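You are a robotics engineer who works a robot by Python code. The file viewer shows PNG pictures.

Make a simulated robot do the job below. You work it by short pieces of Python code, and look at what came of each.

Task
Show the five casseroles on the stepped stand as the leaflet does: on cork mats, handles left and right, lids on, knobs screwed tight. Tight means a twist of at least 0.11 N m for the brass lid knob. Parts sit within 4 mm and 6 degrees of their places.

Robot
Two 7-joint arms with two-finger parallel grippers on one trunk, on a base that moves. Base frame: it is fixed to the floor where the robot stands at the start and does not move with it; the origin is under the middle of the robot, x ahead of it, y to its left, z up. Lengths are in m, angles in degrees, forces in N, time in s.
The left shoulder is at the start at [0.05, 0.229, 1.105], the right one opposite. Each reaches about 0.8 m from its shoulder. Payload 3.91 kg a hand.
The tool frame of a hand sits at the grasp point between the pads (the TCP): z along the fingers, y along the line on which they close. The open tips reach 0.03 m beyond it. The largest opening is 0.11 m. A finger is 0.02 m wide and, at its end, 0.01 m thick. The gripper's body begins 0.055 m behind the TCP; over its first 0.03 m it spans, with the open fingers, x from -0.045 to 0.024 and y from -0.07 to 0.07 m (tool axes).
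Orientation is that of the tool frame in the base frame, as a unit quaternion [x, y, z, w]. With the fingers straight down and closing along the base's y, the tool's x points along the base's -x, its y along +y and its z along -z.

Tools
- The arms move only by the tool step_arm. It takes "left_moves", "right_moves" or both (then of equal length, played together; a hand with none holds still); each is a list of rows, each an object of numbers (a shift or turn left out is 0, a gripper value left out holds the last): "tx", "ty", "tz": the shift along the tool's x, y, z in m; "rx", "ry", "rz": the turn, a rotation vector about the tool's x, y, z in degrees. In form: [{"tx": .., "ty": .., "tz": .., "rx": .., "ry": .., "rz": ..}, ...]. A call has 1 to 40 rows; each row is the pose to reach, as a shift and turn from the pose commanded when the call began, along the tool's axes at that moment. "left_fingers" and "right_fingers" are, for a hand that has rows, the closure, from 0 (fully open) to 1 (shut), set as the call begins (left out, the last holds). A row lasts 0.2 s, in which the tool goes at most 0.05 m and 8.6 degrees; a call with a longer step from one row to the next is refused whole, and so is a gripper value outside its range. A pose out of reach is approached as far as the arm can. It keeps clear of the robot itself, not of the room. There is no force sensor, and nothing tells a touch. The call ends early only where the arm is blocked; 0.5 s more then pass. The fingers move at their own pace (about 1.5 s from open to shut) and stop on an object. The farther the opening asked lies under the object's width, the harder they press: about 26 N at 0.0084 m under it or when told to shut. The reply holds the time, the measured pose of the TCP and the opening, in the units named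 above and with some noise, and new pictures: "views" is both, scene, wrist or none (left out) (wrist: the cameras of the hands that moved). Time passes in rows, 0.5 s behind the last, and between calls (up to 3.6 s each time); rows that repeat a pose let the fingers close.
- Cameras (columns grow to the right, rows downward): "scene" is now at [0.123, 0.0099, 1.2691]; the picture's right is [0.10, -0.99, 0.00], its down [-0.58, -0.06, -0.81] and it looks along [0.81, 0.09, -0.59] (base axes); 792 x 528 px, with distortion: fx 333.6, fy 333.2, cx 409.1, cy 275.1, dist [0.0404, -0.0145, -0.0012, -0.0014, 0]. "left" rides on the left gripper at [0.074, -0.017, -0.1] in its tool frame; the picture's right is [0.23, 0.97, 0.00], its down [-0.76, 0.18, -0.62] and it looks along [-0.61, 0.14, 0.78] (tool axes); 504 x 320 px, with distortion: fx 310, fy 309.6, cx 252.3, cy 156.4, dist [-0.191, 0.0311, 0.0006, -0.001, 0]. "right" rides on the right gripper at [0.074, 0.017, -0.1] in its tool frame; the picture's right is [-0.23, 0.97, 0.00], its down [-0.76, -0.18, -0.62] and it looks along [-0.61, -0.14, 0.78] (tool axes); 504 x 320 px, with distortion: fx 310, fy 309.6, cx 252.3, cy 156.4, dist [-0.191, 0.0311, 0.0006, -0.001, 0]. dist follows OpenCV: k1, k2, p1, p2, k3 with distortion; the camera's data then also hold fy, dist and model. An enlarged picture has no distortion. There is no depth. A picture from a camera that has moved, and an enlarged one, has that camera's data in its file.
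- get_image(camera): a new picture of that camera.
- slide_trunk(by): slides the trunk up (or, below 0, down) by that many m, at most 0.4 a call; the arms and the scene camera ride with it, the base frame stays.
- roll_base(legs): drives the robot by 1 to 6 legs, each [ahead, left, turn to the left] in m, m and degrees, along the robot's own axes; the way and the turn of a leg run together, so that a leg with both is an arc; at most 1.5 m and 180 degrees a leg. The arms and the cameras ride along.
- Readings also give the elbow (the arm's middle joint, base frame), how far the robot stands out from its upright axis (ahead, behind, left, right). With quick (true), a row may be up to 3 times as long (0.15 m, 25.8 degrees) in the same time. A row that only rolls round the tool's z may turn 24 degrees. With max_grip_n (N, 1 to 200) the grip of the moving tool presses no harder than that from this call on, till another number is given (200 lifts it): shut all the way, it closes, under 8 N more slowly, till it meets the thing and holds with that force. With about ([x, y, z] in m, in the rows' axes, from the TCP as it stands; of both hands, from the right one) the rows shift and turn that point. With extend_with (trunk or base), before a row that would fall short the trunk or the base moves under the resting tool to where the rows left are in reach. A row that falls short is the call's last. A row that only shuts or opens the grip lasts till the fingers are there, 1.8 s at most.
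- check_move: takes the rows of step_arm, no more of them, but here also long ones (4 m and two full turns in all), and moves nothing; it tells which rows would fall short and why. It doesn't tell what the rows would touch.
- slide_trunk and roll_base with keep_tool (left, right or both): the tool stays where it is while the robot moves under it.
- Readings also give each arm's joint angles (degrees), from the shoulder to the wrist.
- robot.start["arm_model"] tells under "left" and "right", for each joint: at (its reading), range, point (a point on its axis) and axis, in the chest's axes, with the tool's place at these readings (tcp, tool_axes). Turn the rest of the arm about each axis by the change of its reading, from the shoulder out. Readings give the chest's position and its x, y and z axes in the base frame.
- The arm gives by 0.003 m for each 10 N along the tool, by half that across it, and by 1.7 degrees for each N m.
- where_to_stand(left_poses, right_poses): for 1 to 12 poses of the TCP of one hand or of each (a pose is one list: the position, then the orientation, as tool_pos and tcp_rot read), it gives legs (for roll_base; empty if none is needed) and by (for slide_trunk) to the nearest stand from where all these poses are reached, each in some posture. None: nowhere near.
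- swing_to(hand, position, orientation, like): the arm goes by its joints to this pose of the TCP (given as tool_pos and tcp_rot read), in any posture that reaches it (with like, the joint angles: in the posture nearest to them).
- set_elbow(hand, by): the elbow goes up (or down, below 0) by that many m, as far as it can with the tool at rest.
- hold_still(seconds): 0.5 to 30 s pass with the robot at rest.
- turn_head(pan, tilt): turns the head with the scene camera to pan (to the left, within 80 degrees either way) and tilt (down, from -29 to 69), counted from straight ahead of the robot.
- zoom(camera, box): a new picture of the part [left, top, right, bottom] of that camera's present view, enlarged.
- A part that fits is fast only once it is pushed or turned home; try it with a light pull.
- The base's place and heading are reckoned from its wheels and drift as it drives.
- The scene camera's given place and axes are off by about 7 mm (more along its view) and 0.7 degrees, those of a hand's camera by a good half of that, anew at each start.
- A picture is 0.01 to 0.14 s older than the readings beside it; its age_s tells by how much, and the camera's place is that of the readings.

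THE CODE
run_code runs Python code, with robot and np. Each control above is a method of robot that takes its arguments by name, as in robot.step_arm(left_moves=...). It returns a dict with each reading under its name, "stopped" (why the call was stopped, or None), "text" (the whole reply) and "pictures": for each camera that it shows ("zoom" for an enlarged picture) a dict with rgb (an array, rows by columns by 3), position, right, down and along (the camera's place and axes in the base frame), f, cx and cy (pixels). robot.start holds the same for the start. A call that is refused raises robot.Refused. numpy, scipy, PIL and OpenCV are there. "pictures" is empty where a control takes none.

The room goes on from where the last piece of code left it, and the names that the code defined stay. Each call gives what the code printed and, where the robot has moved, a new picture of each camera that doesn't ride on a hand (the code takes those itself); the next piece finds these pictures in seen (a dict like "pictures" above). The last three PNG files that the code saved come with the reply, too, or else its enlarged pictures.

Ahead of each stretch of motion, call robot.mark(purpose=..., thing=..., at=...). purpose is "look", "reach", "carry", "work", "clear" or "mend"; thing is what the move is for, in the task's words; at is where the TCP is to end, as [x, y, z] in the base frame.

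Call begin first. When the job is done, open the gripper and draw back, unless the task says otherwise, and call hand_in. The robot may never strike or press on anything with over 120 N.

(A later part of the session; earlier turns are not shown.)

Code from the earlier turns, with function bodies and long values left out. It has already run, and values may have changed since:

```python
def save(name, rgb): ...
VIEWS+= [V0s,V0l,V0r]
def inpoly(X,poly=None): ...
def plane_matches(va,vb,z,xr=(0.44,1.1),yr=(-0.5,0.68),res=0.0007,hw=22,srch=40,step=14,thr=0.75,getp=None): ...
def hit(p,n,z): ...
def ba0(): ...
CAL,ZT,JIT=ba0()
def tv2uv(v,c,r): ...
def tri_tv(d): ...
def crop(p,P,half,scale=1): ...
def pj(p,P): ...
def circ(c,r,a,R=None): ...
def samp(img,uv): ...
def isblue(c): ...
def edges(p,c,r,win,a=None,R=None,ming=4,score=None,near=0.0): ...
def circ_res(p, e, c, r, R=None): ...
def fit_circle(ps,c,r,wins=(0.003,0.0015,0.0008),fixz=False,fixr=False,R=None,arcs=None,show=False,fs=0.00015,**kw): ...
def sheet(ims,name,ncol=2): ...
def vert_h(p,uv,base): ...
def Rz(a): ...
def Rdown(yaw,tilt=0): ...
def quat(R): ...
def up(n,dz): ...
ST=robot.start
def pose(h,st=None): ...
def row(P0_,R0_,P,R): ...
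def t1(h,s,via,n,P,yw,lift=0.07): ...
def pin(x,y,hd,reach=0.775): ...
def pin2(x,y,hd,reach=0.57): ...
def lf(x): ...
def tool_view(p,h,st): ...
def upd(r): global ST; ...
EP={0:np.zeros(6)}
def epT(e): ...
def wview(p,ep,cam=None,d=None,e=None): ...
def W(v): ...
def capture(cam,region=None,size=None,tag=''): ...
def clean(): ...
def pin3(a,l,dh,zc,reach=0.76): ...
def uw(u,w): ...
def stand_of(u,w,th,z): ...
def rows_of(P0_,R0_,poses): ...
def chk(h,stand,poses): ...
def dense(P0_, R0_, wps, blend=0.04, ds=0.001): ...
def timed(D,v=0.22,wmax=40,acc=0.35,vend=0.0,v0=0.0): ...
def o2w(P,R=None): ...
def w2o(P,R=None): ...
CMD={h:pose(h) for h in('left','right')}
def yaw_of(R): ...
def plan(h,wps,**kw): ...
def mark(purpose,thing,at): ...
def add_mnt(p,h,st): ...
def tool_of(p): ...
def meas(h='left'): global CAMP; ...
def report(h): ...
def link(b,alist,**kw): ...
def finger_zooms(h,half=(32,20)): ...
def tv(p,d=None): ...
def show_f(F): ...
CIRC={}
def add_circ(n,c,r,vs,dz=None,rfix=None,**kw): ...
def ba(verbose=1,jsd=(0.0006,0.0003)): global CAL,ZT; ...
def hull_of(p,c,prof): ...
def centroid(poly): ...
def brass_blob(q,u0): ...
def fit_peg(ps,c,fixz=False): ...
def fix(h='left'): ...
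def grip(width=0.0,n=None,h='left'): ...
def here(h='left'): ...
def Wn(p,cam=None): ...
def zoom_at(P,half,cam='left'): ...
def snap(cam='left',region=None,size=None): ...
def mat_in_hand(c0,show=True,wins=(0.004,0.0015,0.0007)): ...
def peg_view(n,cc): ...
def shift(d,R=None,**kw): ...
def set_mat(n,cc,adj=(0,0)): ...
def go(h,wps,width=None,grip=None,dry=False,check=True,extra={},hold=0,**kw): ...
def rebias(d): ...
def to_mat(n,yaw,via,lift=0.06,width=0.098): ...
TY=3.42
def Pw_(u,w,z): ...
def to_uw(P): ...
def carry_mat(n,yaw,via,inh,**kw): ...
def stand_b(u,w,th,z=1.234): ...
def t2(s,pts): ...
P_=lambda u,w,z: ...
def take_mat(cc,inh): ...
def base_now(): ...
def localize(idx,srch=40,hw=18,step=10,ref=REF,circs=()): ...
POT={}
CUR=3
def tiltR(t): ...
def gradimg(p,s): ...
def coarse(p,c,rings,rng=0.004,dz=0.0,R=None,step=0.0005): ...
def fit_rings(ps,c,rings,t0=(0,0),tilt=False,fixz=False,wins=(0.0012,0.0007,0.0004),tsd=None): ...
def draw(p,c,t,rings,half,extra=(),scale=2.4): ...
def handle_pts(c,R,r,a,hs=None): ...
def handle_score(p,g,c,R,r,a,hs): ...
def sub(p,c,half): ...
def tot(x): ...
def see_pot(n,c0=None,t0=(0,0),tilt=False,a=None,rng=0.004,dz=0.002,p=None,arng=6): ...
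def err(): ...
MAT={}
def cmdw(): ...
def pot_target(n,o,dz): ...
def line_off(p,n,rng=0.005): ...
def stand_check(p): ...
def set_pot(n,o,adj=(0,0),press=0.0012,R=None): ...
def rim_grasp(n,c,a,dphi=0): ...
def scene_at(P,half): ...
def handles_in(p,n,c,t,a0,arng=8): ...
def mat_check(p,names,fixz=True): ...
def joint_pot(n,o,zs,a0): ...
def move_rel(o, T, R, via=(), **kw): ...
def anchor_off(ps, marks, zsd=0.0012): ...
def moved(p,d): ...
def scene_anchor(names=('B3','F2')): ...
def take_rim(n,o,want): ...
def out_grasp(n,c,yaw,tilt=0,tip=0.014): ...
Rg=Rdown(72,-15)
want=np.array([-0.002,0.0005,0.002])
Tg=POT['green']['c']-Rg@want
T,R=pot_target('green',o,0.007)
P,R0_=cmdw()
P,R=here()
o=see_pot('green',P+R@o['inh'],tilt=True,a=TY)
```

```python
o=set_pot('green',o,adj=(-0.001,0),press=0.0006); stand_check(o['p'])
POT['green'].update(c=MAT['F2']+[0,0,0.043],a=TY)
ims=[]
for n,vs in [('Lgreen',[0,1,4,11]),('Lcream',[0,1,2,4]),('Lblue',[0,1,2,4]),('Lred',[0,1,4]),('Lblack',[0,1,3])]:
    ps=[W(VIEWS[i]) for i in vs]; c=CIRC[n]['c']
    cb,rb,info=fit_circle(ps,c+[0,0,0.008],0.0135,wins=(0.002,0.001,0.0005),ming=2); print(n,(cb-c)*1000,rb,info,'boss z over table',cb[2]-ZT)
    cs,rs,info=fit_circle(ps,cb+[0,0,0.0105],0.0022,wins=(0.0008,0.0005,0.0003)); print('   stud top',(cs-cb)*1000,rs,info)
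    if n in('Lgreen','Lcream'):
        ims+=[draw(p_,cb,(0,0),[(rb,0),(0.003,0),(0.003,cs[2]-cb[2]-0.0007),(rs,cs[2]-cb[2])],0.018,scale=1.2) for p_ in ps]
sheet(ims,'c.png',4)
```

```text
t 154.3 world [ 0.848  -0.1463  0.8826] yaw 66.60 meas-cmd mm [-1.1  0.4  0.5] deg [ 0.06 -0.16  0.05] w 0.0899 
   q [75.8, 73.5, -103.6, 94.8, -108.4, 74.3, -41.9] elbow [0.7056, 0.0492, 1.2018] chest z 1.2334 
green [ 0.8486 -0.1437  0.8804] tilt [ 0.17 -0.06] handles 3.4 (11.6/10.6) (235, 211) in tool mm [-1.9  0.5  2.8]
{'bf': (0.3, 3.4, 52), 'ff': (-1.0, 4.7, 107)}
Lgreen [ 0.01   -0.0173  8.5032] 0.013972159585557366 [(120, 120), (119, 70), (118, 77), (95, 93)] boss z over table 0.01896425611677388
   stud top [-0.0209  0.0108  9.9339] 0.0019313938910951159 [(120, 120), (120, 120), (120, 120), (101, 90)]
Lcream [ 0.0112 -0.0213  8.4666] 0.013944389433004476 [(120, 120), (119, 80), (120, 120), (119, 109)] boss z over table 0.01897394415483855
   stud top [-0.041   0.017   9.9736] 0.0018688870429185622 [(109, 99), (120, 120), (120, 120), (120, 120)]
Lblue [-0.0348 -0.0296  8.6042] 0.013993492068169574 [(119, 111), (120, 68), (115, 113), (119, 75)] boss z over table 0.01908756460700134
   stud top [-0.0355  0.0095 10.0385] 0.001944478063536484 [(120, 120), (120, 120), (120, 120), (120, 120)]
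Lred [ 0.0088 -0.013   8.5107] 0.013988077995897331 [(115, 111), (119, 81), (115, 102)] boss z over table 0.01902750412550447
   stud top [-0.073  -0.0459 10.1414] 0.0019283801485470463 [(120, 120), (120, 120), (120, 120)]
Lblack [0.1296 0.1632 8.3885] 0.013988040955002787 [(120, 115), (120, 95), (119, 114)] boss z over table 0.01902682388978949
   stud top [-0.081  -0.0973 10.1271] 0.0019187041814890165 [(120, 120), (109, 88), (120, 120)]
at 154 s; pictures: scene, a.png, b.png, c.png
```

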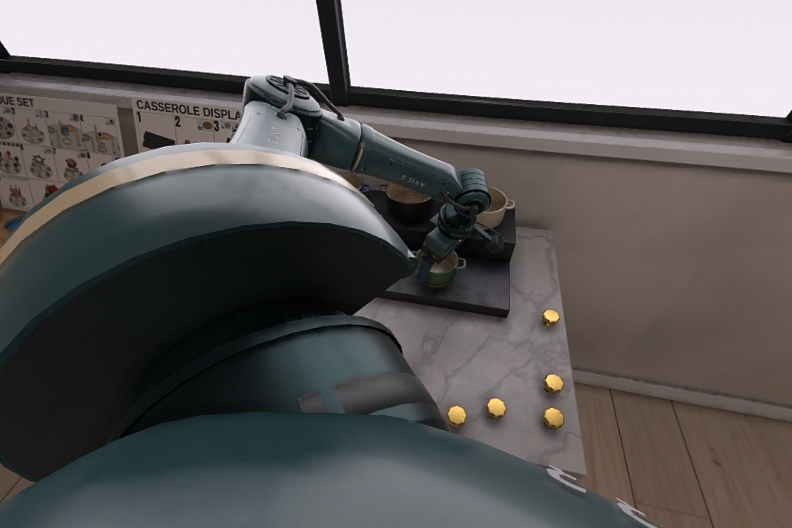

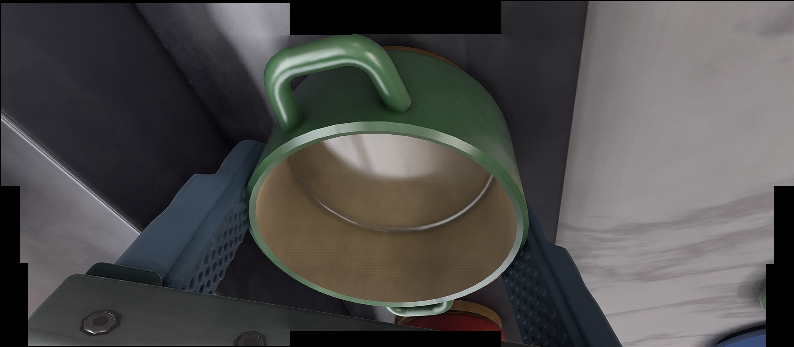

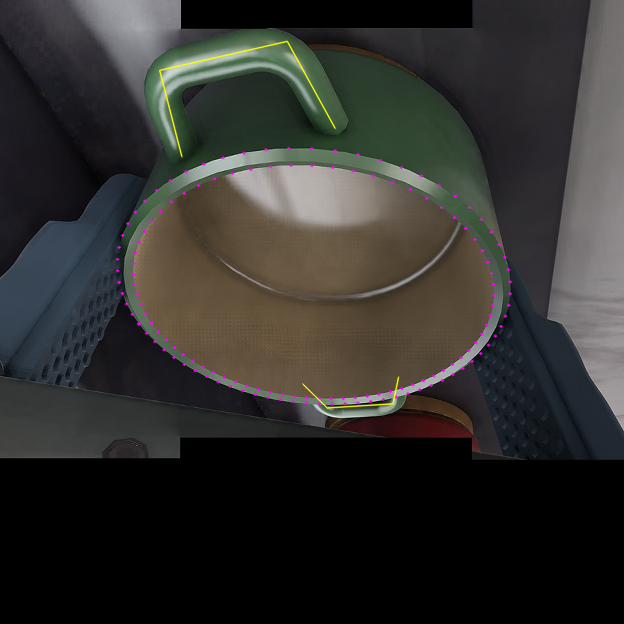

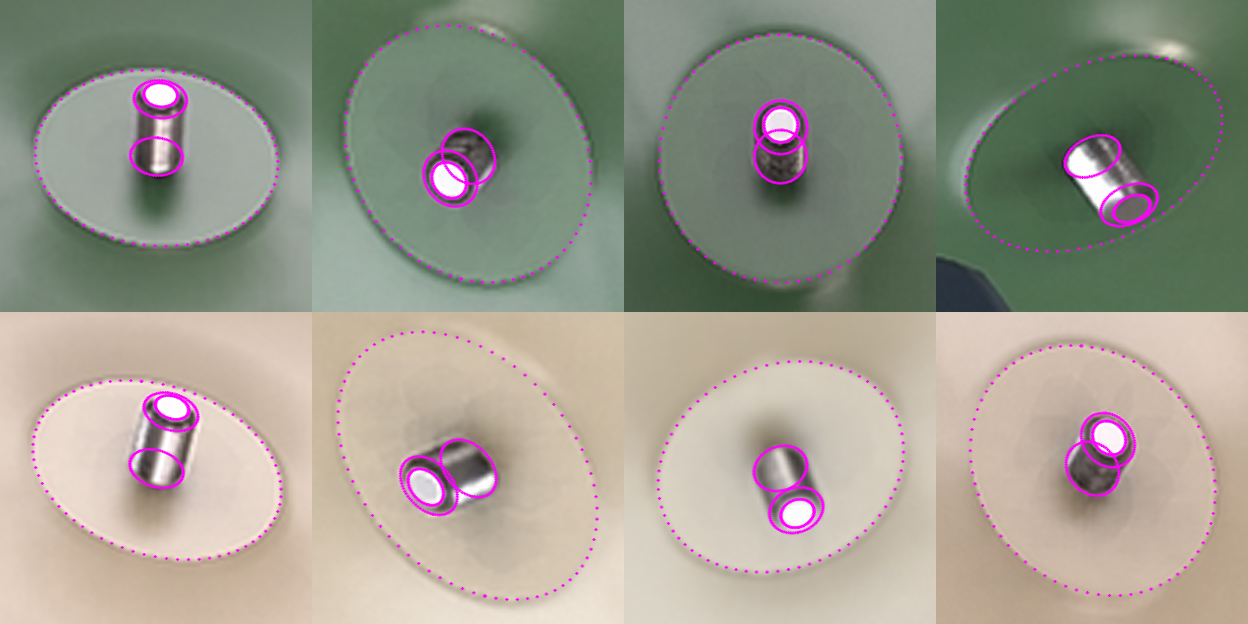

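```python
LID={n:dict(c=CIRC['L'+n]['c'].copy(),r=round(CIRC['L'+n]['r']+0.00005,4)) for n in POT}; print(LID)
def lid_rings(n): return [(LID[n]['r'],0),(0.014,0.0085)]
def see_lid(n,c0=None,t0=(0,0),tilt=False,rng=0.004,dz=0.002,p=None,fixz=False):
    p=p or snap(); rings=lid_rings(n)
    c=coarse(p,LID[n]['c'] if c0 is None else np.asarray(c0),rings,rng,dz,tiltR(t0))
    c,t,k=fit_rings([p],c,rings,t0,tilt,fixz); P,R=here()
    print(n,'lid',c,'tilt',np.degrees(t).round(2),k,'in tool mm',(R.T@(c-P)*1000).round(1))
    clean(); save('a.png',p['rgb'][::2,::2]); save('b.png',draw(p,c,t,rings+[(0.0019,0.0185)],LID[n]['r']+0.012))
    return dict(p=p,c=c,t=t,inh=R.T@(c-P),k=k,P=P,R=R)
LWANT=np.array([0,0.0005,0.03+0.0012+0.0085])
def lid_grasp(n,yaw):
    R=Rdown(yaw); return LID[n]['c']-R@LWANT,R
P,R=cmdw()
for yw in (30,50,70):
    Tg,Rg=lid_grasp('cream',yw); out=Rz(TY)@[1,0,0]
    go('left',[(P+[0,0,0.05],R,0.02),(Pw_(0.2,-0.14,0.915),Rdown((66+yw)/2,-5),0.05),(Tg+out*0.012+[0,0,0.02],Rg,0.015),(Tg,Rg),(Tg+[0,0,0.015],Rg,0.012),(Pw_(0.22,-0.2,0.95),Rdown(70),0.05),(Pw_(0.40,-0.245,1.02),Rdown(85))],dry=True)
```

```text
{'blue': {'c': array([0.5576, 0.1392, 0.8095]), 'r': np.float64(0.0505)}, 'black': {'c': array([0.5371, 0.43  , 0.8097]), 'r': np.float64(0.0585)}, 'cream': {'c': array([ 0.5756, -0.1153,  0.8095]), 'r': np.float64(0.0545)}, 'red': {'c': array([0.5502, 0.2641, 0.8095]), 'r': np.float64(0.0425)}, 'green': {'c': array([0.5734, 0.0241, 0.8095]), 'r': np.float64(0.0465)}}
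24 rows every row is in reach
23 rows every row is in reach
23 rows every row is in reach
at 154 s; pictures: scene
```

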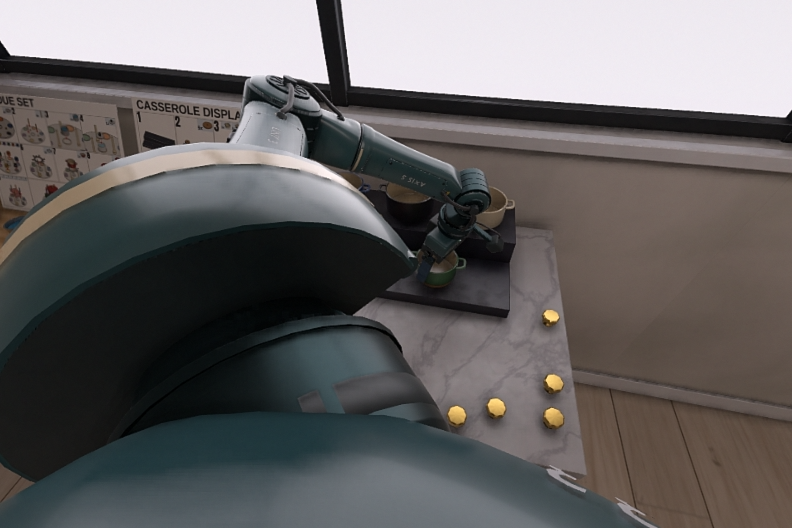

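```python
OUT=Rz(TY)@[1,0,0]
Tg,Rg=lid_grasp('cream',60); P,R=cmdw(); mark('reach','cream lid',Tg)
go('left',[(P+[0,0,0.05],R,0.02),(Pw_(0.2,-0.14,0.92),Rdown(62,-5),0.05),(Tg+OUT*0.045+[0,0,0.04],Rg)],width=0.102,hold=2)
o=see_lid('cream')
def approach_lid(n,o,Rg,out=0.008):
    T=o['c']-Rg@LWANT
    move_rel(o,T,Rg,via=[(T+OUT*out+[0,0,0.016],Rg,0.012)],v=0.08,acc=0.2,width=0.03)
    return see_lid(n,o['c'])
o=approach_lid('cream',o,Rg)
```

```text
t 157.6 world [ 0.6184 -0.1143  0.8888] yaw 59.94 meas-cmd mm [-2.6 -1.5 -0.5] deg [ 0.14  0.03 -0.06] w 0.1021 
   q [64.4, 96.8, -109.5, 140.5, -126.0, 60.8, -23.4] elbow [0.634, 0.1456, 1.2374] chest z 1.2333 
cream lid [ 0.5744 -0.1162  0.8097] tilt [0. 0.] (192, 181) in tool mm [23.9 37.  79.1]
t 159.2 world [ 0.5783 -0.115   0.851 ] yaw 59.90 meas-cmd mm [0.9 0.1 1.1] deg [ 0.29 -0.07 -0.16] w 0.0304 
   q [57.6, 88.4, -115.9, 140.7, -141.9, 58.3, -7.9] elbow [0.6558, 0.1219, 1.2099] chest z 1.2333 
cream lid [ 0.5758 -0.1148  0.8104] tilt [0. 0.] (179, 140) in tool mm [ 1.2  2.3 40.6]
at 159 s; pictures: scene, a.png, b.png
```

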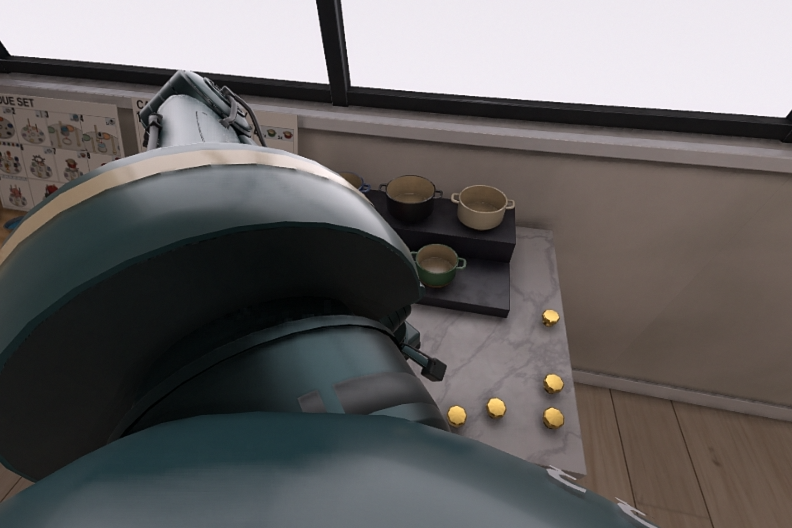

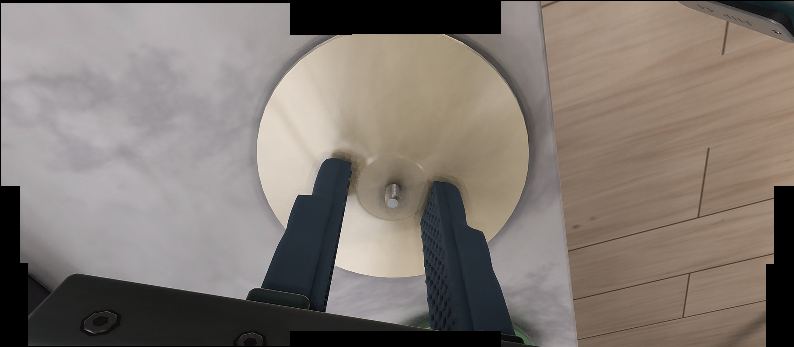

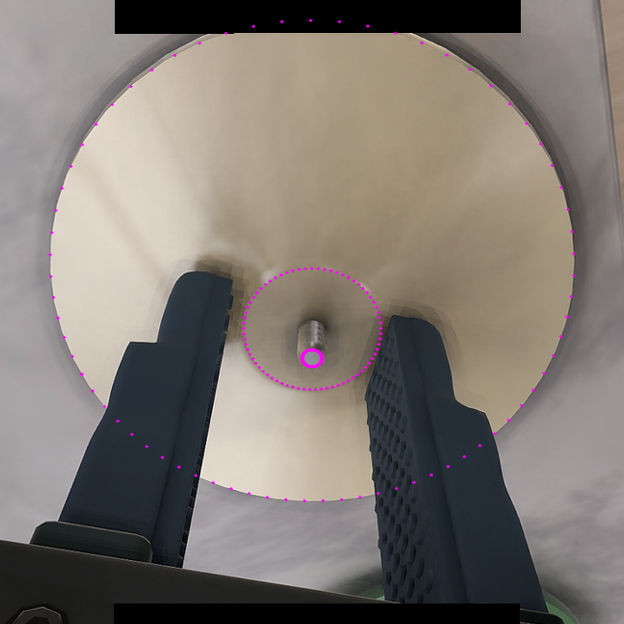

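```python
def close_on(d,n_=200,rep=2):
    P,R=CMD['left']; dd=R.T@(epT(EP[CUR])[0].T@d); rows=[dict(tx=float(dd[0]),ty=float(dd[1]),tz=float(dd[2]))]*(1+rep)
    upd(robot.step_arm(left_moves=rows,left_fingers=1.0,max_grip_n=n_)); CMD['left']=(P+R@dd,R); report('left')
close_on(o['R']@(o['inh']-LWANT))
o=see_lid('cream',o['c'],tilt=True)
```

```text
t 159.8 world [ 0.5756 -0.1167  0.849 ] yaw 59.80 meas-cmd mm [ 0.3 -1.5  0.1] deg [ 0.27 -0.1  -0.26] w 0.0053 
   q [57.3, 88.0, -116.1, 140.8, -142.6, 58.4, -7.2] elbow [0.6613, 0.1212, 1.2122] chest z 1.2333 
cream lid [ 0.5755 -0.1157  0.8095] tilt [-0.08  0.03] (133, 110) in tool mm [-0.7  0.6 39.5]
at 160 s; pictures: scene, a.png, b.png
```

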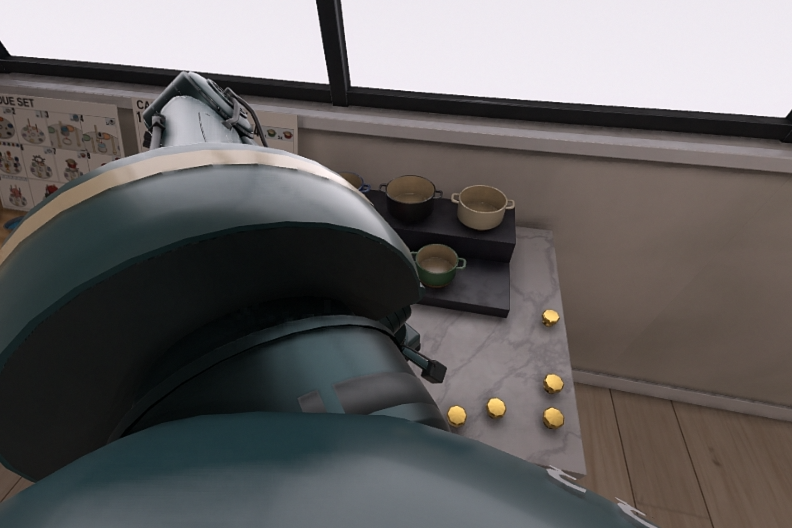

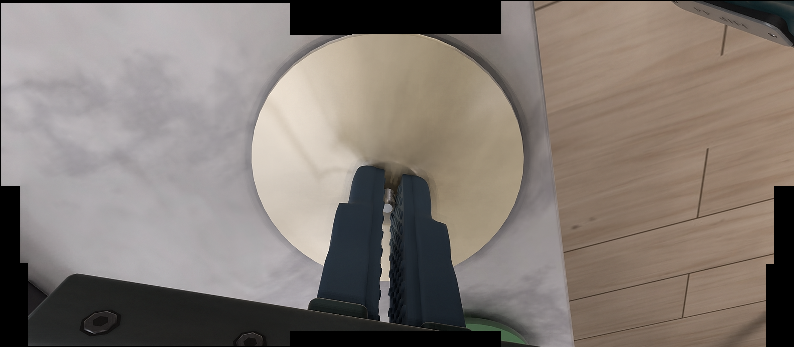

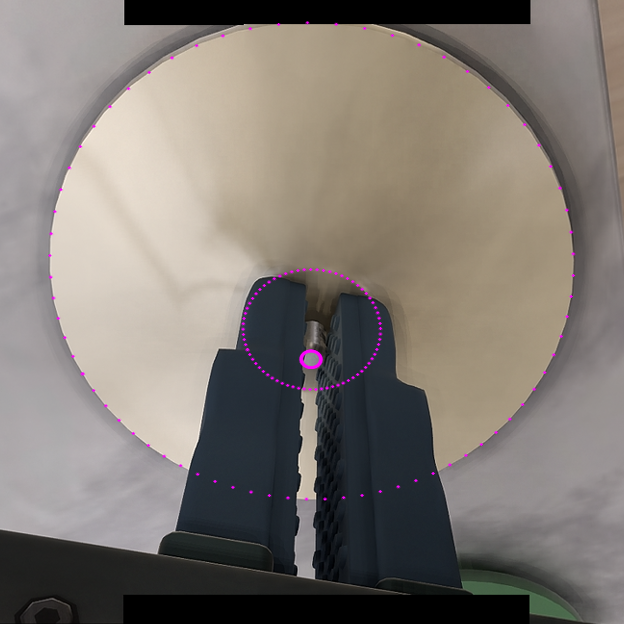

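```python
SEAT=0.0035
def lid_hover(n,o,yaw,back=0.055,up_=0.021):
    R=Rdown(yaw); c=POT[n]['c']+[0,0,SEAT]; T=c-R@o['inh']
    mark('carry',n+' lid',T); return T-OUT*back+[0,0,up_],R
def see_both(n,o):
    P,R=here(); o=see_lid(n,P+R@o['inh'],tilt=True); p=o['p']; O=POT[n]; rings=[(O['r'],0),(O['r']-0.0035,0)]
    c=coarse(p,O['c'],rings,0.004,0.002); c,t,k=fit_rings([p],c,rings)
    print('pot',c,'seen-map',((c-O['c'])*1000).round(1),k)
    save('c.png',draw(p,c,(0,0),rings,O['r']+0.02)); o['pot']=c; return o
H,Rh=lid_hover('cream',o,85); P,R=cmdw()
go('left',[(P+[0,0,0.016],R,0.012),(Pw_(0.2,-0.19,0.96),Rdown(70),0.06),(Pw_(0.33,-0.24,H[2]+0.004),Rh,0.05),(H,Rh)],v=0.2,acc=0.3)
o=see_both('cream',o)
```

```text
t 163.3 world [ 0.9405 -0.2197  1.0106] yaw 85.15 meas-cmd mm [-0.5 -0.4 -0.5] deg [ 0.08 -0.01  0.15] w 0.005 
   q [89.3, 63.7, -95.4, 69.2, -88.3, 84.3, -45.7] elbow [0.7296, 0.0002, 1.2285] chest z 1.2337 
cream lid [ 0.94   -0.2188  0.971 ] tilt [-0.04 -0.05] (138, 119) in tool mm [-0.8  0.5 39.6]
pot [ 0.9944 -0.2154  0.9469] seen-map [-0.9 -0.1 -0.1] (144, 136)
at 163 s; pictures: scene, a.png, b.png, c.png
```

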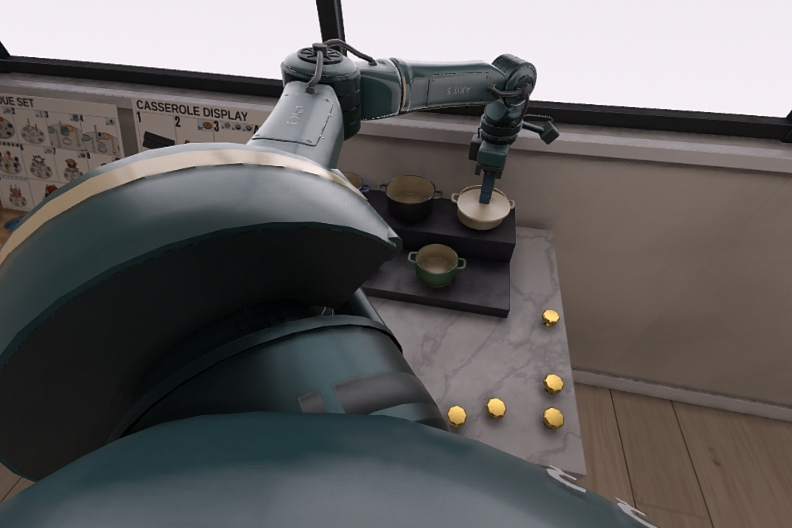

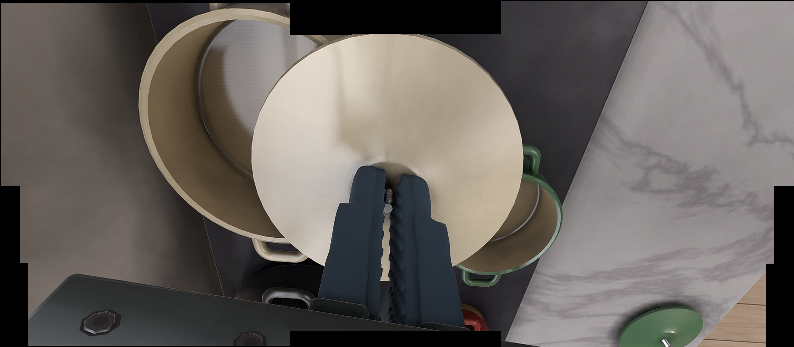

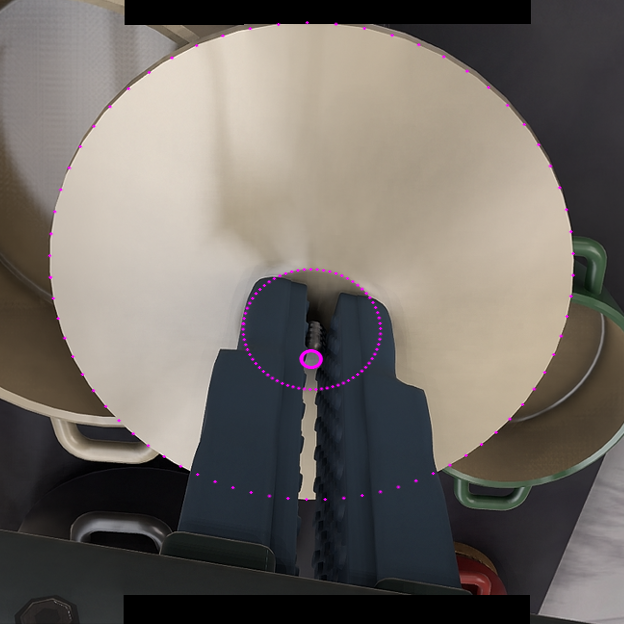

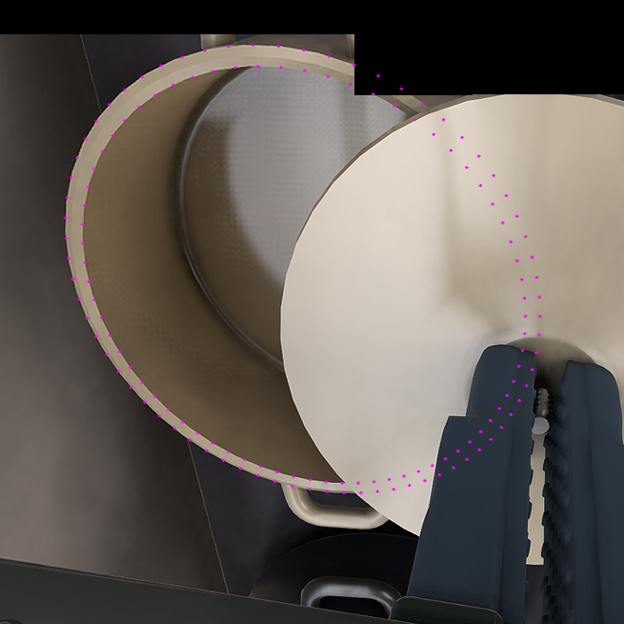

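```python
def pot_seen(p,n,c0=None):
    O=POT[n]; rings=[(O['r'],0),(O['r']-0.0035,0)]
    c=coarse(p,O['c'] if c0 is None else c0,rings,0.003,0.002); c,t,k=fit_rings([p],c,rings); return c,k
g1,k=pot_seen(o['p'],'green'); print('green',g1,k)
o1=o; d=o['pot']+[0,0,SEAT+0.009]-o['c']; P,R=cmdw()
go('left',[(P+[d[0],d[1],-0.003],R,0.008),(P+d,R)],v=0.08,acc=0.15)
P,R=here(); o=see_lid('cream',P+R@o['inh'],tilt=True); g2,k=pot_seen(o['p'],'green',g1); print('drift',(g2-g1)*1000,k)
print('lid-pot mm',(o['c']-(o1['pot']+g2-g1))*1000)
zs=scene_at(POT['cream']['c'],0.07); save('c.png',zs['rgb'])
```

```text
green [ 0.8485 -0.1445  0.88  ] (142, 112)
t 164.9 world [ 0.9956 -0.2145  0.9992] yaw 85.12 meas-cmd mm [ 0.2  1.3 -0.3] deg [0.16 0.02 0.12] w 0.005 
   q [86.8, 53.7, -94.3, 45.3, -86.6, 83.7, -59.6] elbow [0.7436, -0.0554, 1.2183] chest z 1.2337 
cream lid [ 0.9951 -0.2136  0.9596] tilt [0.   0.05] (140, 113) in tool mm [-0.7  0.5 39.6]
drift [0.5541 1.0189 0.2631] (238, 206)
lid-pot mm [ 0.164   0.7193 12.4268]
at 165 s; pictures: scene, a.png, b.png, c.png
```

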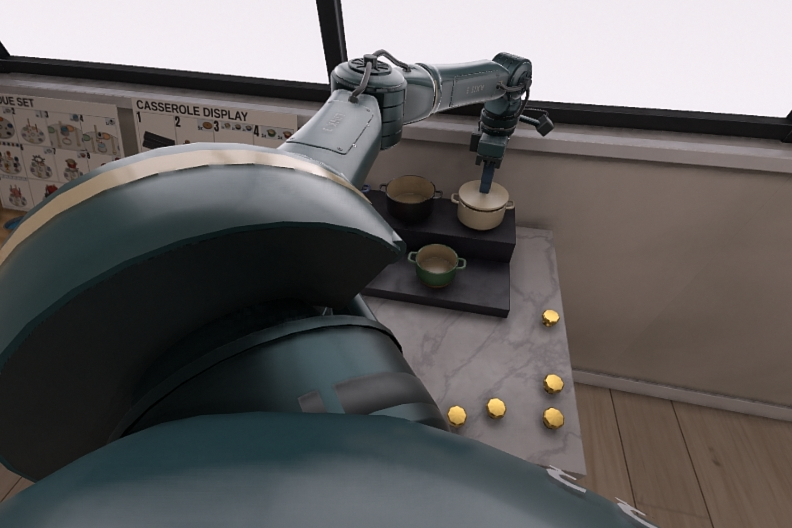

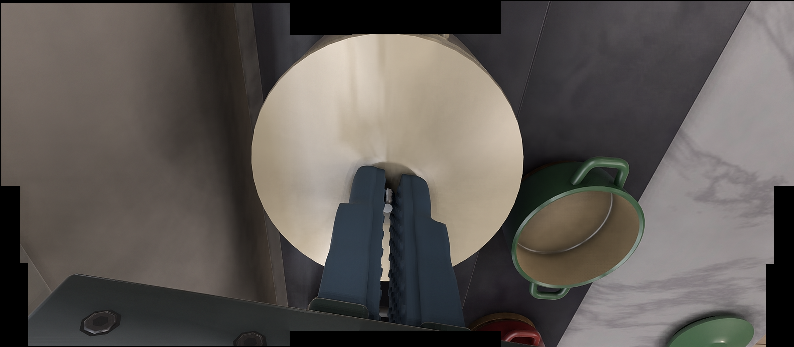

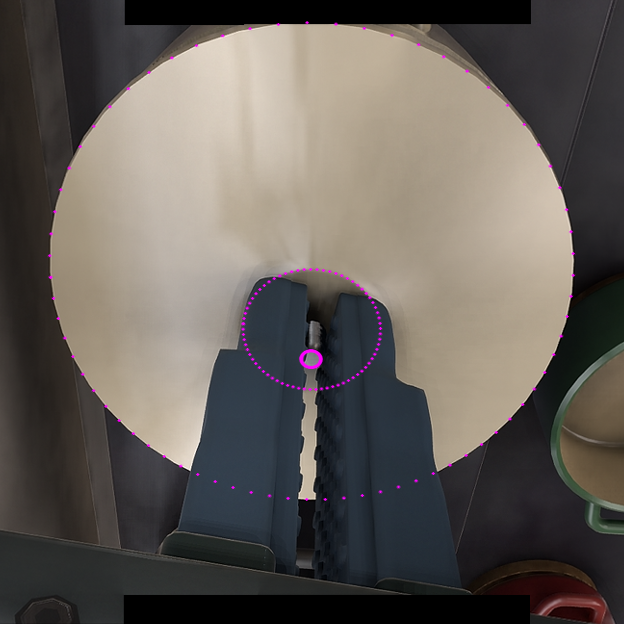

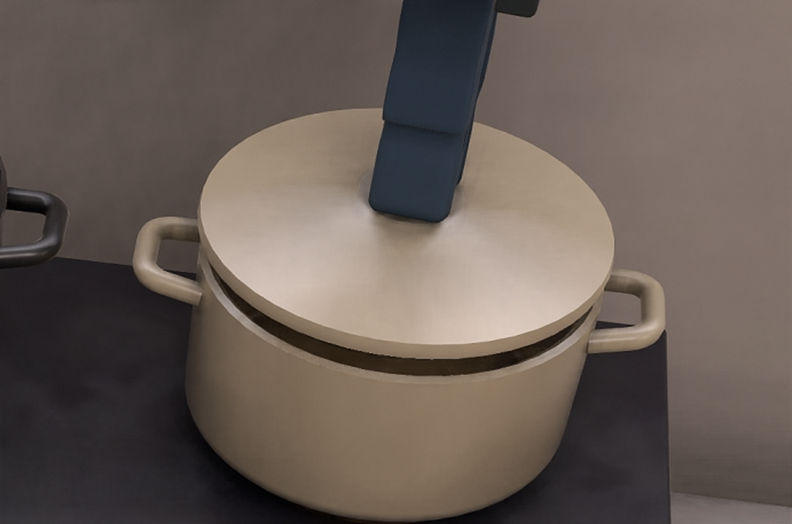

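```python
shift(np.array([-0.0001,-0.0006,-0.0097]),v=0.025,acc=0.1)
P,R=here(); o=see_lid('cream',P+R@o['inh'],tilt=True); g2,k=pot_seen(o['p'],'green',g1); print('drift',(g2-g1)*1000,k)
print('lid-pot mm',(o['c']-(o1['pot']+g2-g1))*1000)
zs=scene_at(POT['cream']['c'],0.07); save('c.png',zs['rgb'])
```

```text
t 166.2 world [ 0.9954 -0.2165  0.9923] yaw 85.09 meas-cmd mm [ 0.1 -0.1  2.4] deg [ 0.15 -0.2   0.09] w 0.005 
   q [85.8, 53.5, -94.3, 45.1, -86.5, 82.7, -59.5] elbow [0.7426, -0.0544, 1.2195] chest z 1.2338 
cream lid [ 0.995  -0.2156  0.9527] tilt [-0.01 -0.01] (142, 113) in tool mm [-0.7  0.5 39.6]
drift [ 0.9084 -0.3356  1.1499] (238, 205)
lid-pot mm [-0.2673  0.0634  4.5911]
at 166 s; pictures: scene, a.png, b.png, c.png
```

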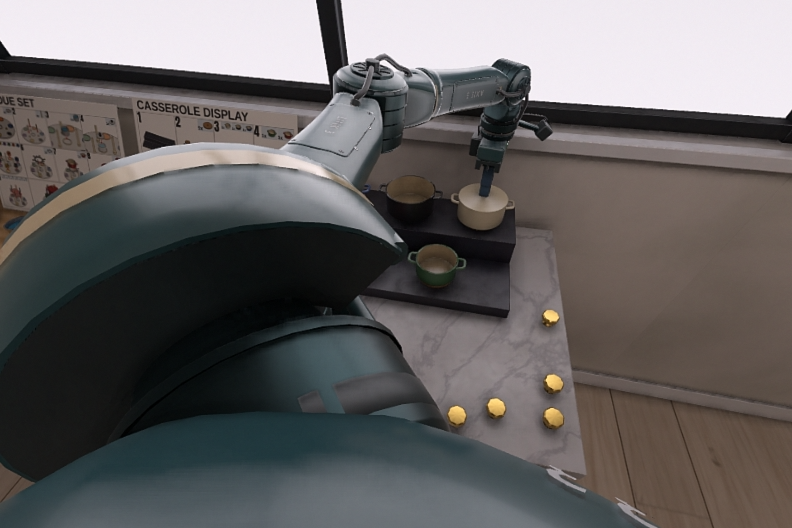

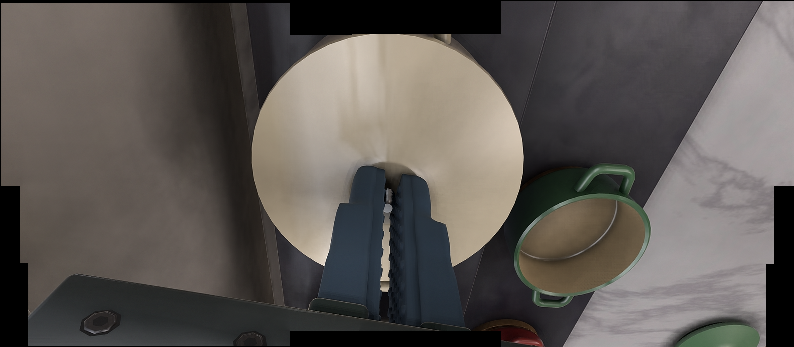

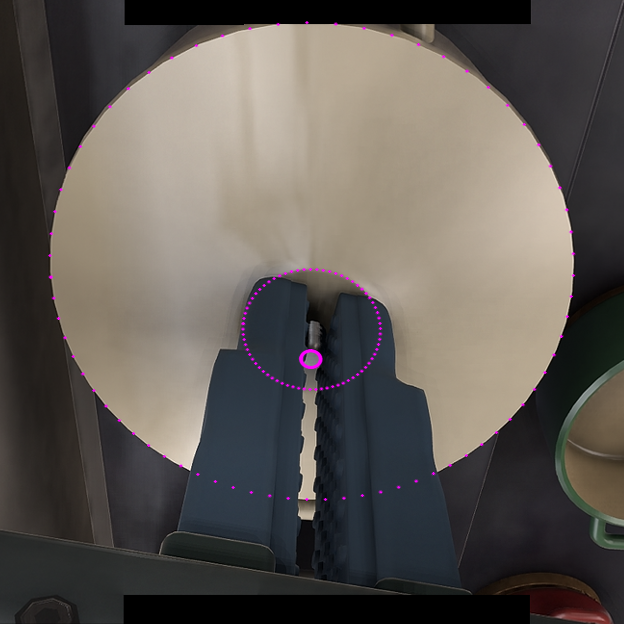

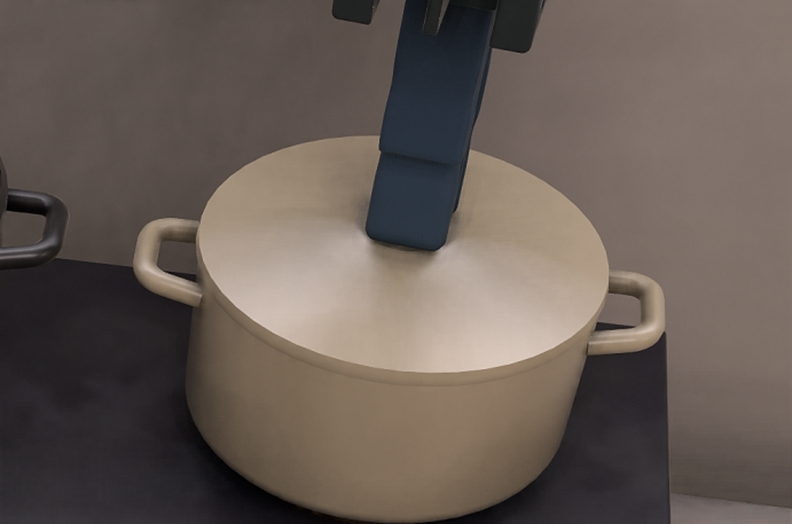

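```python
SEAT=0.0045
LID['cream']['c']=POT['cream']['c']+[0,0,SEAT]
def to_lid(n,yaw,via,lift=0.028,out=0.0,up_=0.03):
    Tg,Rg=lid_grasp(n,yaw); Tg=Tg+[0,0,0.0008]; P,R=cmdw(); mark('reach',n+' lid',Tg)
    go('left',[(P+[0,0,lift],R,0.016)]+via+[(Tg+OUT*out+[0,0,up_],Rg,up_*0.7),(Tg,Rg)],width=0.03,hold=2)
    return see_lid(n)
def take_lid(n,o):
    assert np.abs(o['inh']-LWANT).max()<0.005 and o['k'][1]>100
    close_on(o['R']@(o['inh']-LWANT)); o=see_lid(n,o['c'],tilt=True); assert 0.0035<ST['left_gripper_width']<0.007
    return o
o=to_lid('black',100,[(Pw_(0.3,-0.02,1.0),Rdown(88),0.1)],up_=0.05)
```

```text
t 172.3 world [0.5372 0.43   0.8518] yaw 99.85 meas-cmd mm [-0.4 -0.1  1.6] deg [ 0.16  0.13 -0.15] w 0.0298 
   q [93.2, 141.3, -136.5, 51.4, -60.7, 54.8, -134.6] elbow [0.4053, 0.2132, 1.2049] chest z 1.2328 
black lid [0.537  0.4301 0.8108] tilt [0. 0.] (152, 126) in tool mm [ 0.1  0.1 40.9]
at 172 s; pictures: scene, a.png, b.png
```

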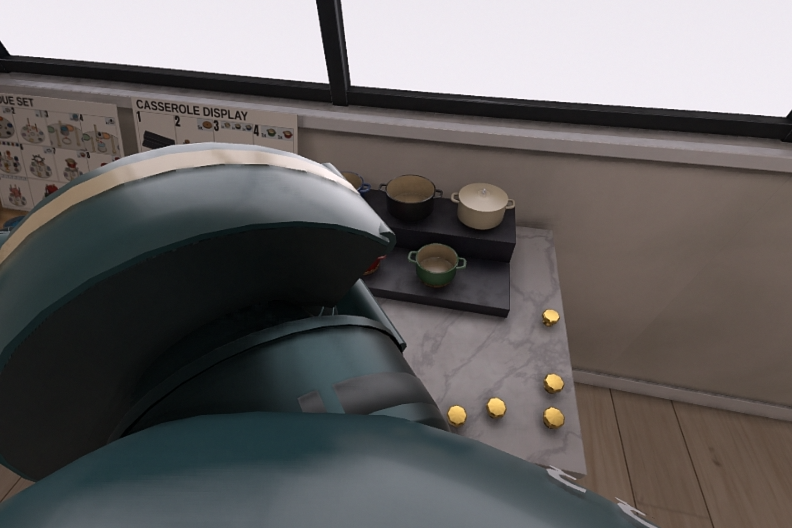

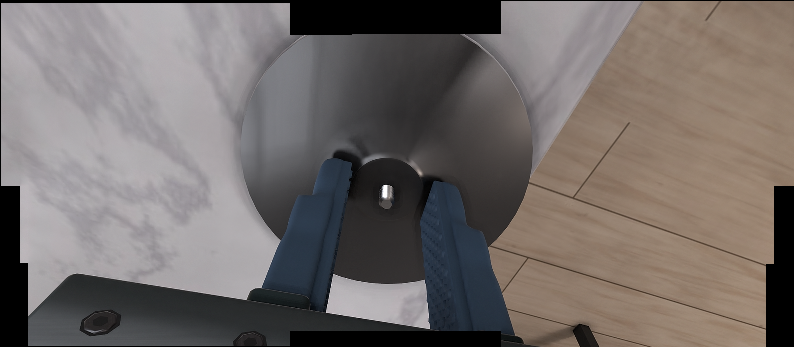

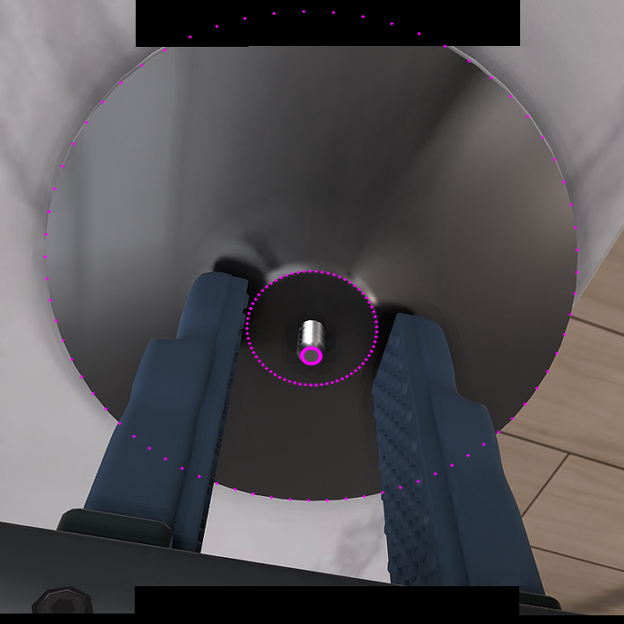

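```python
o=take_lid('black',o)
H,Rh=lid_hover('black',o,85,back=0.06); P,R=cmdw()
go('left',[(P+[0,0,0.05],R,0.035),(Pw_(0.29,-0.04,H[2]+0.004),Rh,0.08),(H,Rh)],v=0.2,acc=0.3)
o=see_both('black',o); g1,k=pot_seen(o['p'],'red'); print('red',g1,(g1-POT['red']['c'])*1000,k)
```

```text
t 172.9 world [0.5362 0.4309 0.8497] yaw 99.77 meas-cmd mm [-1.8  0.8  0.8] deg [ 0.12  0.15 -0.23] w 0.0053 
   q [93.4, 141.2, -136.7, 51.2, -60.7, 54.8, -134.7] elbow [0.4051, 0.2135, 1.2047] chest z 1.2328 
black lid [0.5356 0.4306 0.81  ] tilt [-0.13  0.07] (125, 109) in tool mm [ 0.3  0.5 39.7]
t 178.3 world [ 0.9235 -0.0558  1.0167] yaw 84.96 meas-cmd mm [-1.2 -1.6  0.1] deg [ 0.06 -0.05 -0.04] w 0.0052 
   q [16.1, 78.9, -8.6, 79.4, -102.0, 95.6, -60.0] elbow [0.669, 0.1045, 1.1804] chest z 1.2367 
black lid [ 0.923  -0.0559  0.9769] tilt [-0.14 -0.07] (136, 114) in tool mm [ 0.2  0.6 39.7]
pot [ 0.9827 -0.0503  0.9509] seen-map [-1.3  0.5 -0.4] (130, 109)
red [0.8376 0.025  0.8764] [-2.3754 -0.7227  0.3348] (103, 79)
at 178 s; pictures: scene, a.png, b.png, c.png
```

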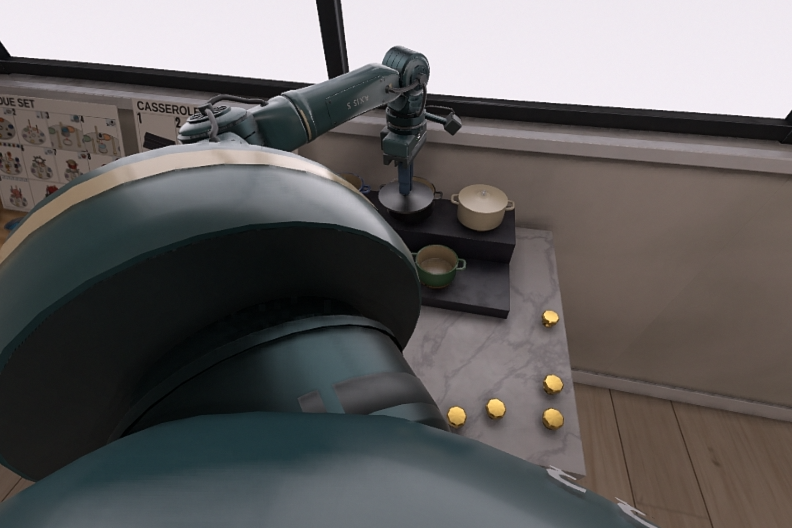

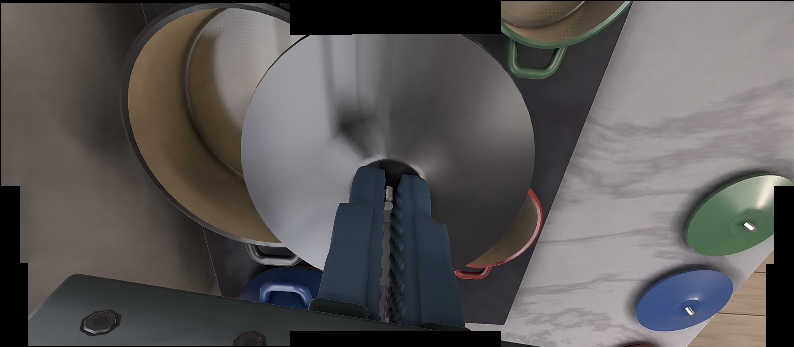

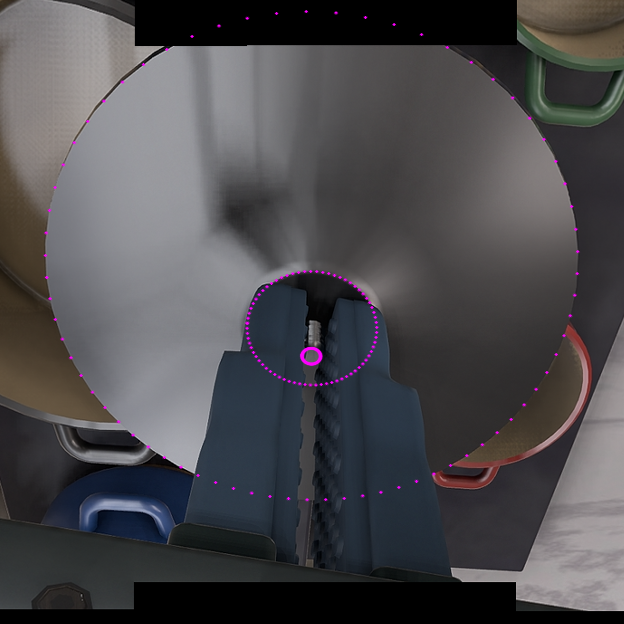

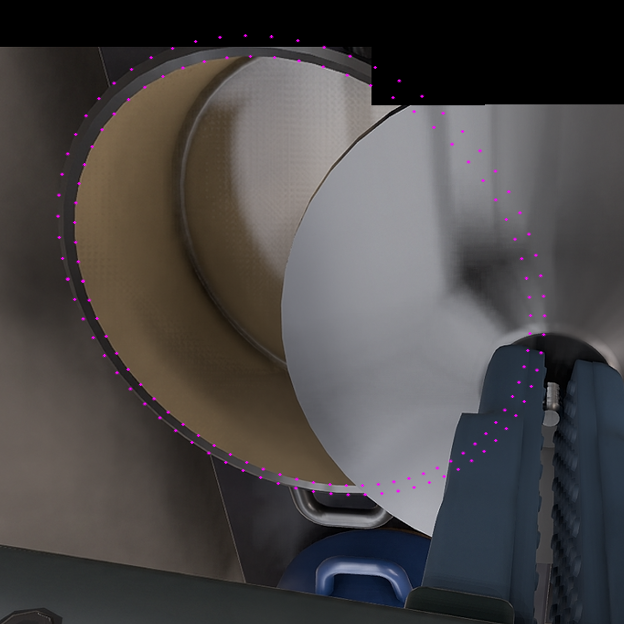

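```python
def marks_pot(n): return (0,POT[n]['c'],POT[n]['r']-0.0035)
def marks_lid(n): return (0,LID[n]['c'],LID[n]['r'])
def drift(p1,p2,marks):
    # each landmark is refitted in the first picture; the shift of the second camera that keeps them all in place
    good=[]
    for _,c0,r in marks:
        c=coarse(p1,c0,[(r,0)],0.003); 
        try: c,_,info=fit_circle([p1],c,r,fixr=True,fixz=True,wins=(0.001,0.0006))
        except Exception: continue
        if info[0][1]>30 and np.linalg.norm(c-c0)<0.0045: good.append((0,c,r))
    d=anchor_off([p2],good,zsd=0.0008); print('landmarks',len(good),'camera shift mm',(d*1000).round(2)); return d
def over_pot(n,o,marks):
    d=o['pot']+[0,0,SEAT+0.008]-o['c']; P,R=cmdw()
    go('left',[(P+[d[0],d[1],-0.003],R,0.008),(P+d,R)],v=0.08,acc=0.15)
    P,R=here(); o2=see_lid(n,P+R@o['inh'],tilt=True); e=o2['c']+drift(o['p'],o2['p'],marks)-o['pot']
    print('lid-pot mm',(e*1000).round(2)); return o2,e
def seat_lid(n,o1,o2,e,marks):
    shift(np.r_[-0.8*e[:2],SEAT-0.0006-e[2]],v=0.025,acc=0.1)
    P,R=here(); o3=see_lid(n,P+R@o2['inh'],tilt=True); e=o3['c']+drift(o1['p'],o3['p'],marks)-o1['pot']
    print('lid-pot mm',(e*1000).round(2)); LID[n]['c']=POT[n]['c']+[0,0,SEAT]; return o3,e
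MK=[marks_pot('red'),marks_pot('green'),marks_lid('green'),marks_lid('blue')]
o1=o; o2,e=over_pot('black',o1,MK)
assert np.abs(e[:2]).max()<0.002 and np.abs(o2['t']).max()<0.02
o3,e=seat_lid('black',o1,o2,e,MK)
zs=scene_at(POT['black']['c'],0.07); save('c.png',zs['rgb'])
```

```text
t 180.2 world [ 0.9852 -0.05    1.0051] yaw 84.87 meas-cmd mm [ 0.8 -1.5  2. ] deg [ 0.06 -0.03 -0.13] w 0.0052 
   q [42.0, 66.6, -20.2, 57.0, -118.0, 99.7, -74.2] elbow [0.7005, 0.0449, 1.1492] chest z 1.2367 
black lid [ 0.9847 -0.0502  0.9654] tilt [-0.19 -0.  ] (131, 101) in tool mm [ 0.2  0.5 39.7]
landmarks 3 camera shift mm [-2.96  0.72 -0.07]
lid-pot mm [-0.97  0.85 14.35]
t 181.2 world [ 0.9837 -0.0509  0.9952] yaw 84.96 meas-cmd mm [-1.4 -1.7  2.5] deg [-0.02  0.01 -0.04] w 0.0052 
   q [41.4, 66.2, -20.4, 56.4, -117.9, 98.5, -74.4] elbow [0.7015, 0.0451, 1.1492] chest z 1.2364 
black lid [ 0.9832 -0.051   0.9555] tilt [-0.1   0.08] (128, 102) in tool mm [ 0.2  0.6 39.7]
landmarks 3 camera shift mm [-1.4   1.77  0.02]
lid-pot mm [-0.95  1.04  4.55]
at 181 s; pictures: scene, a.png, b.png, c.png
```

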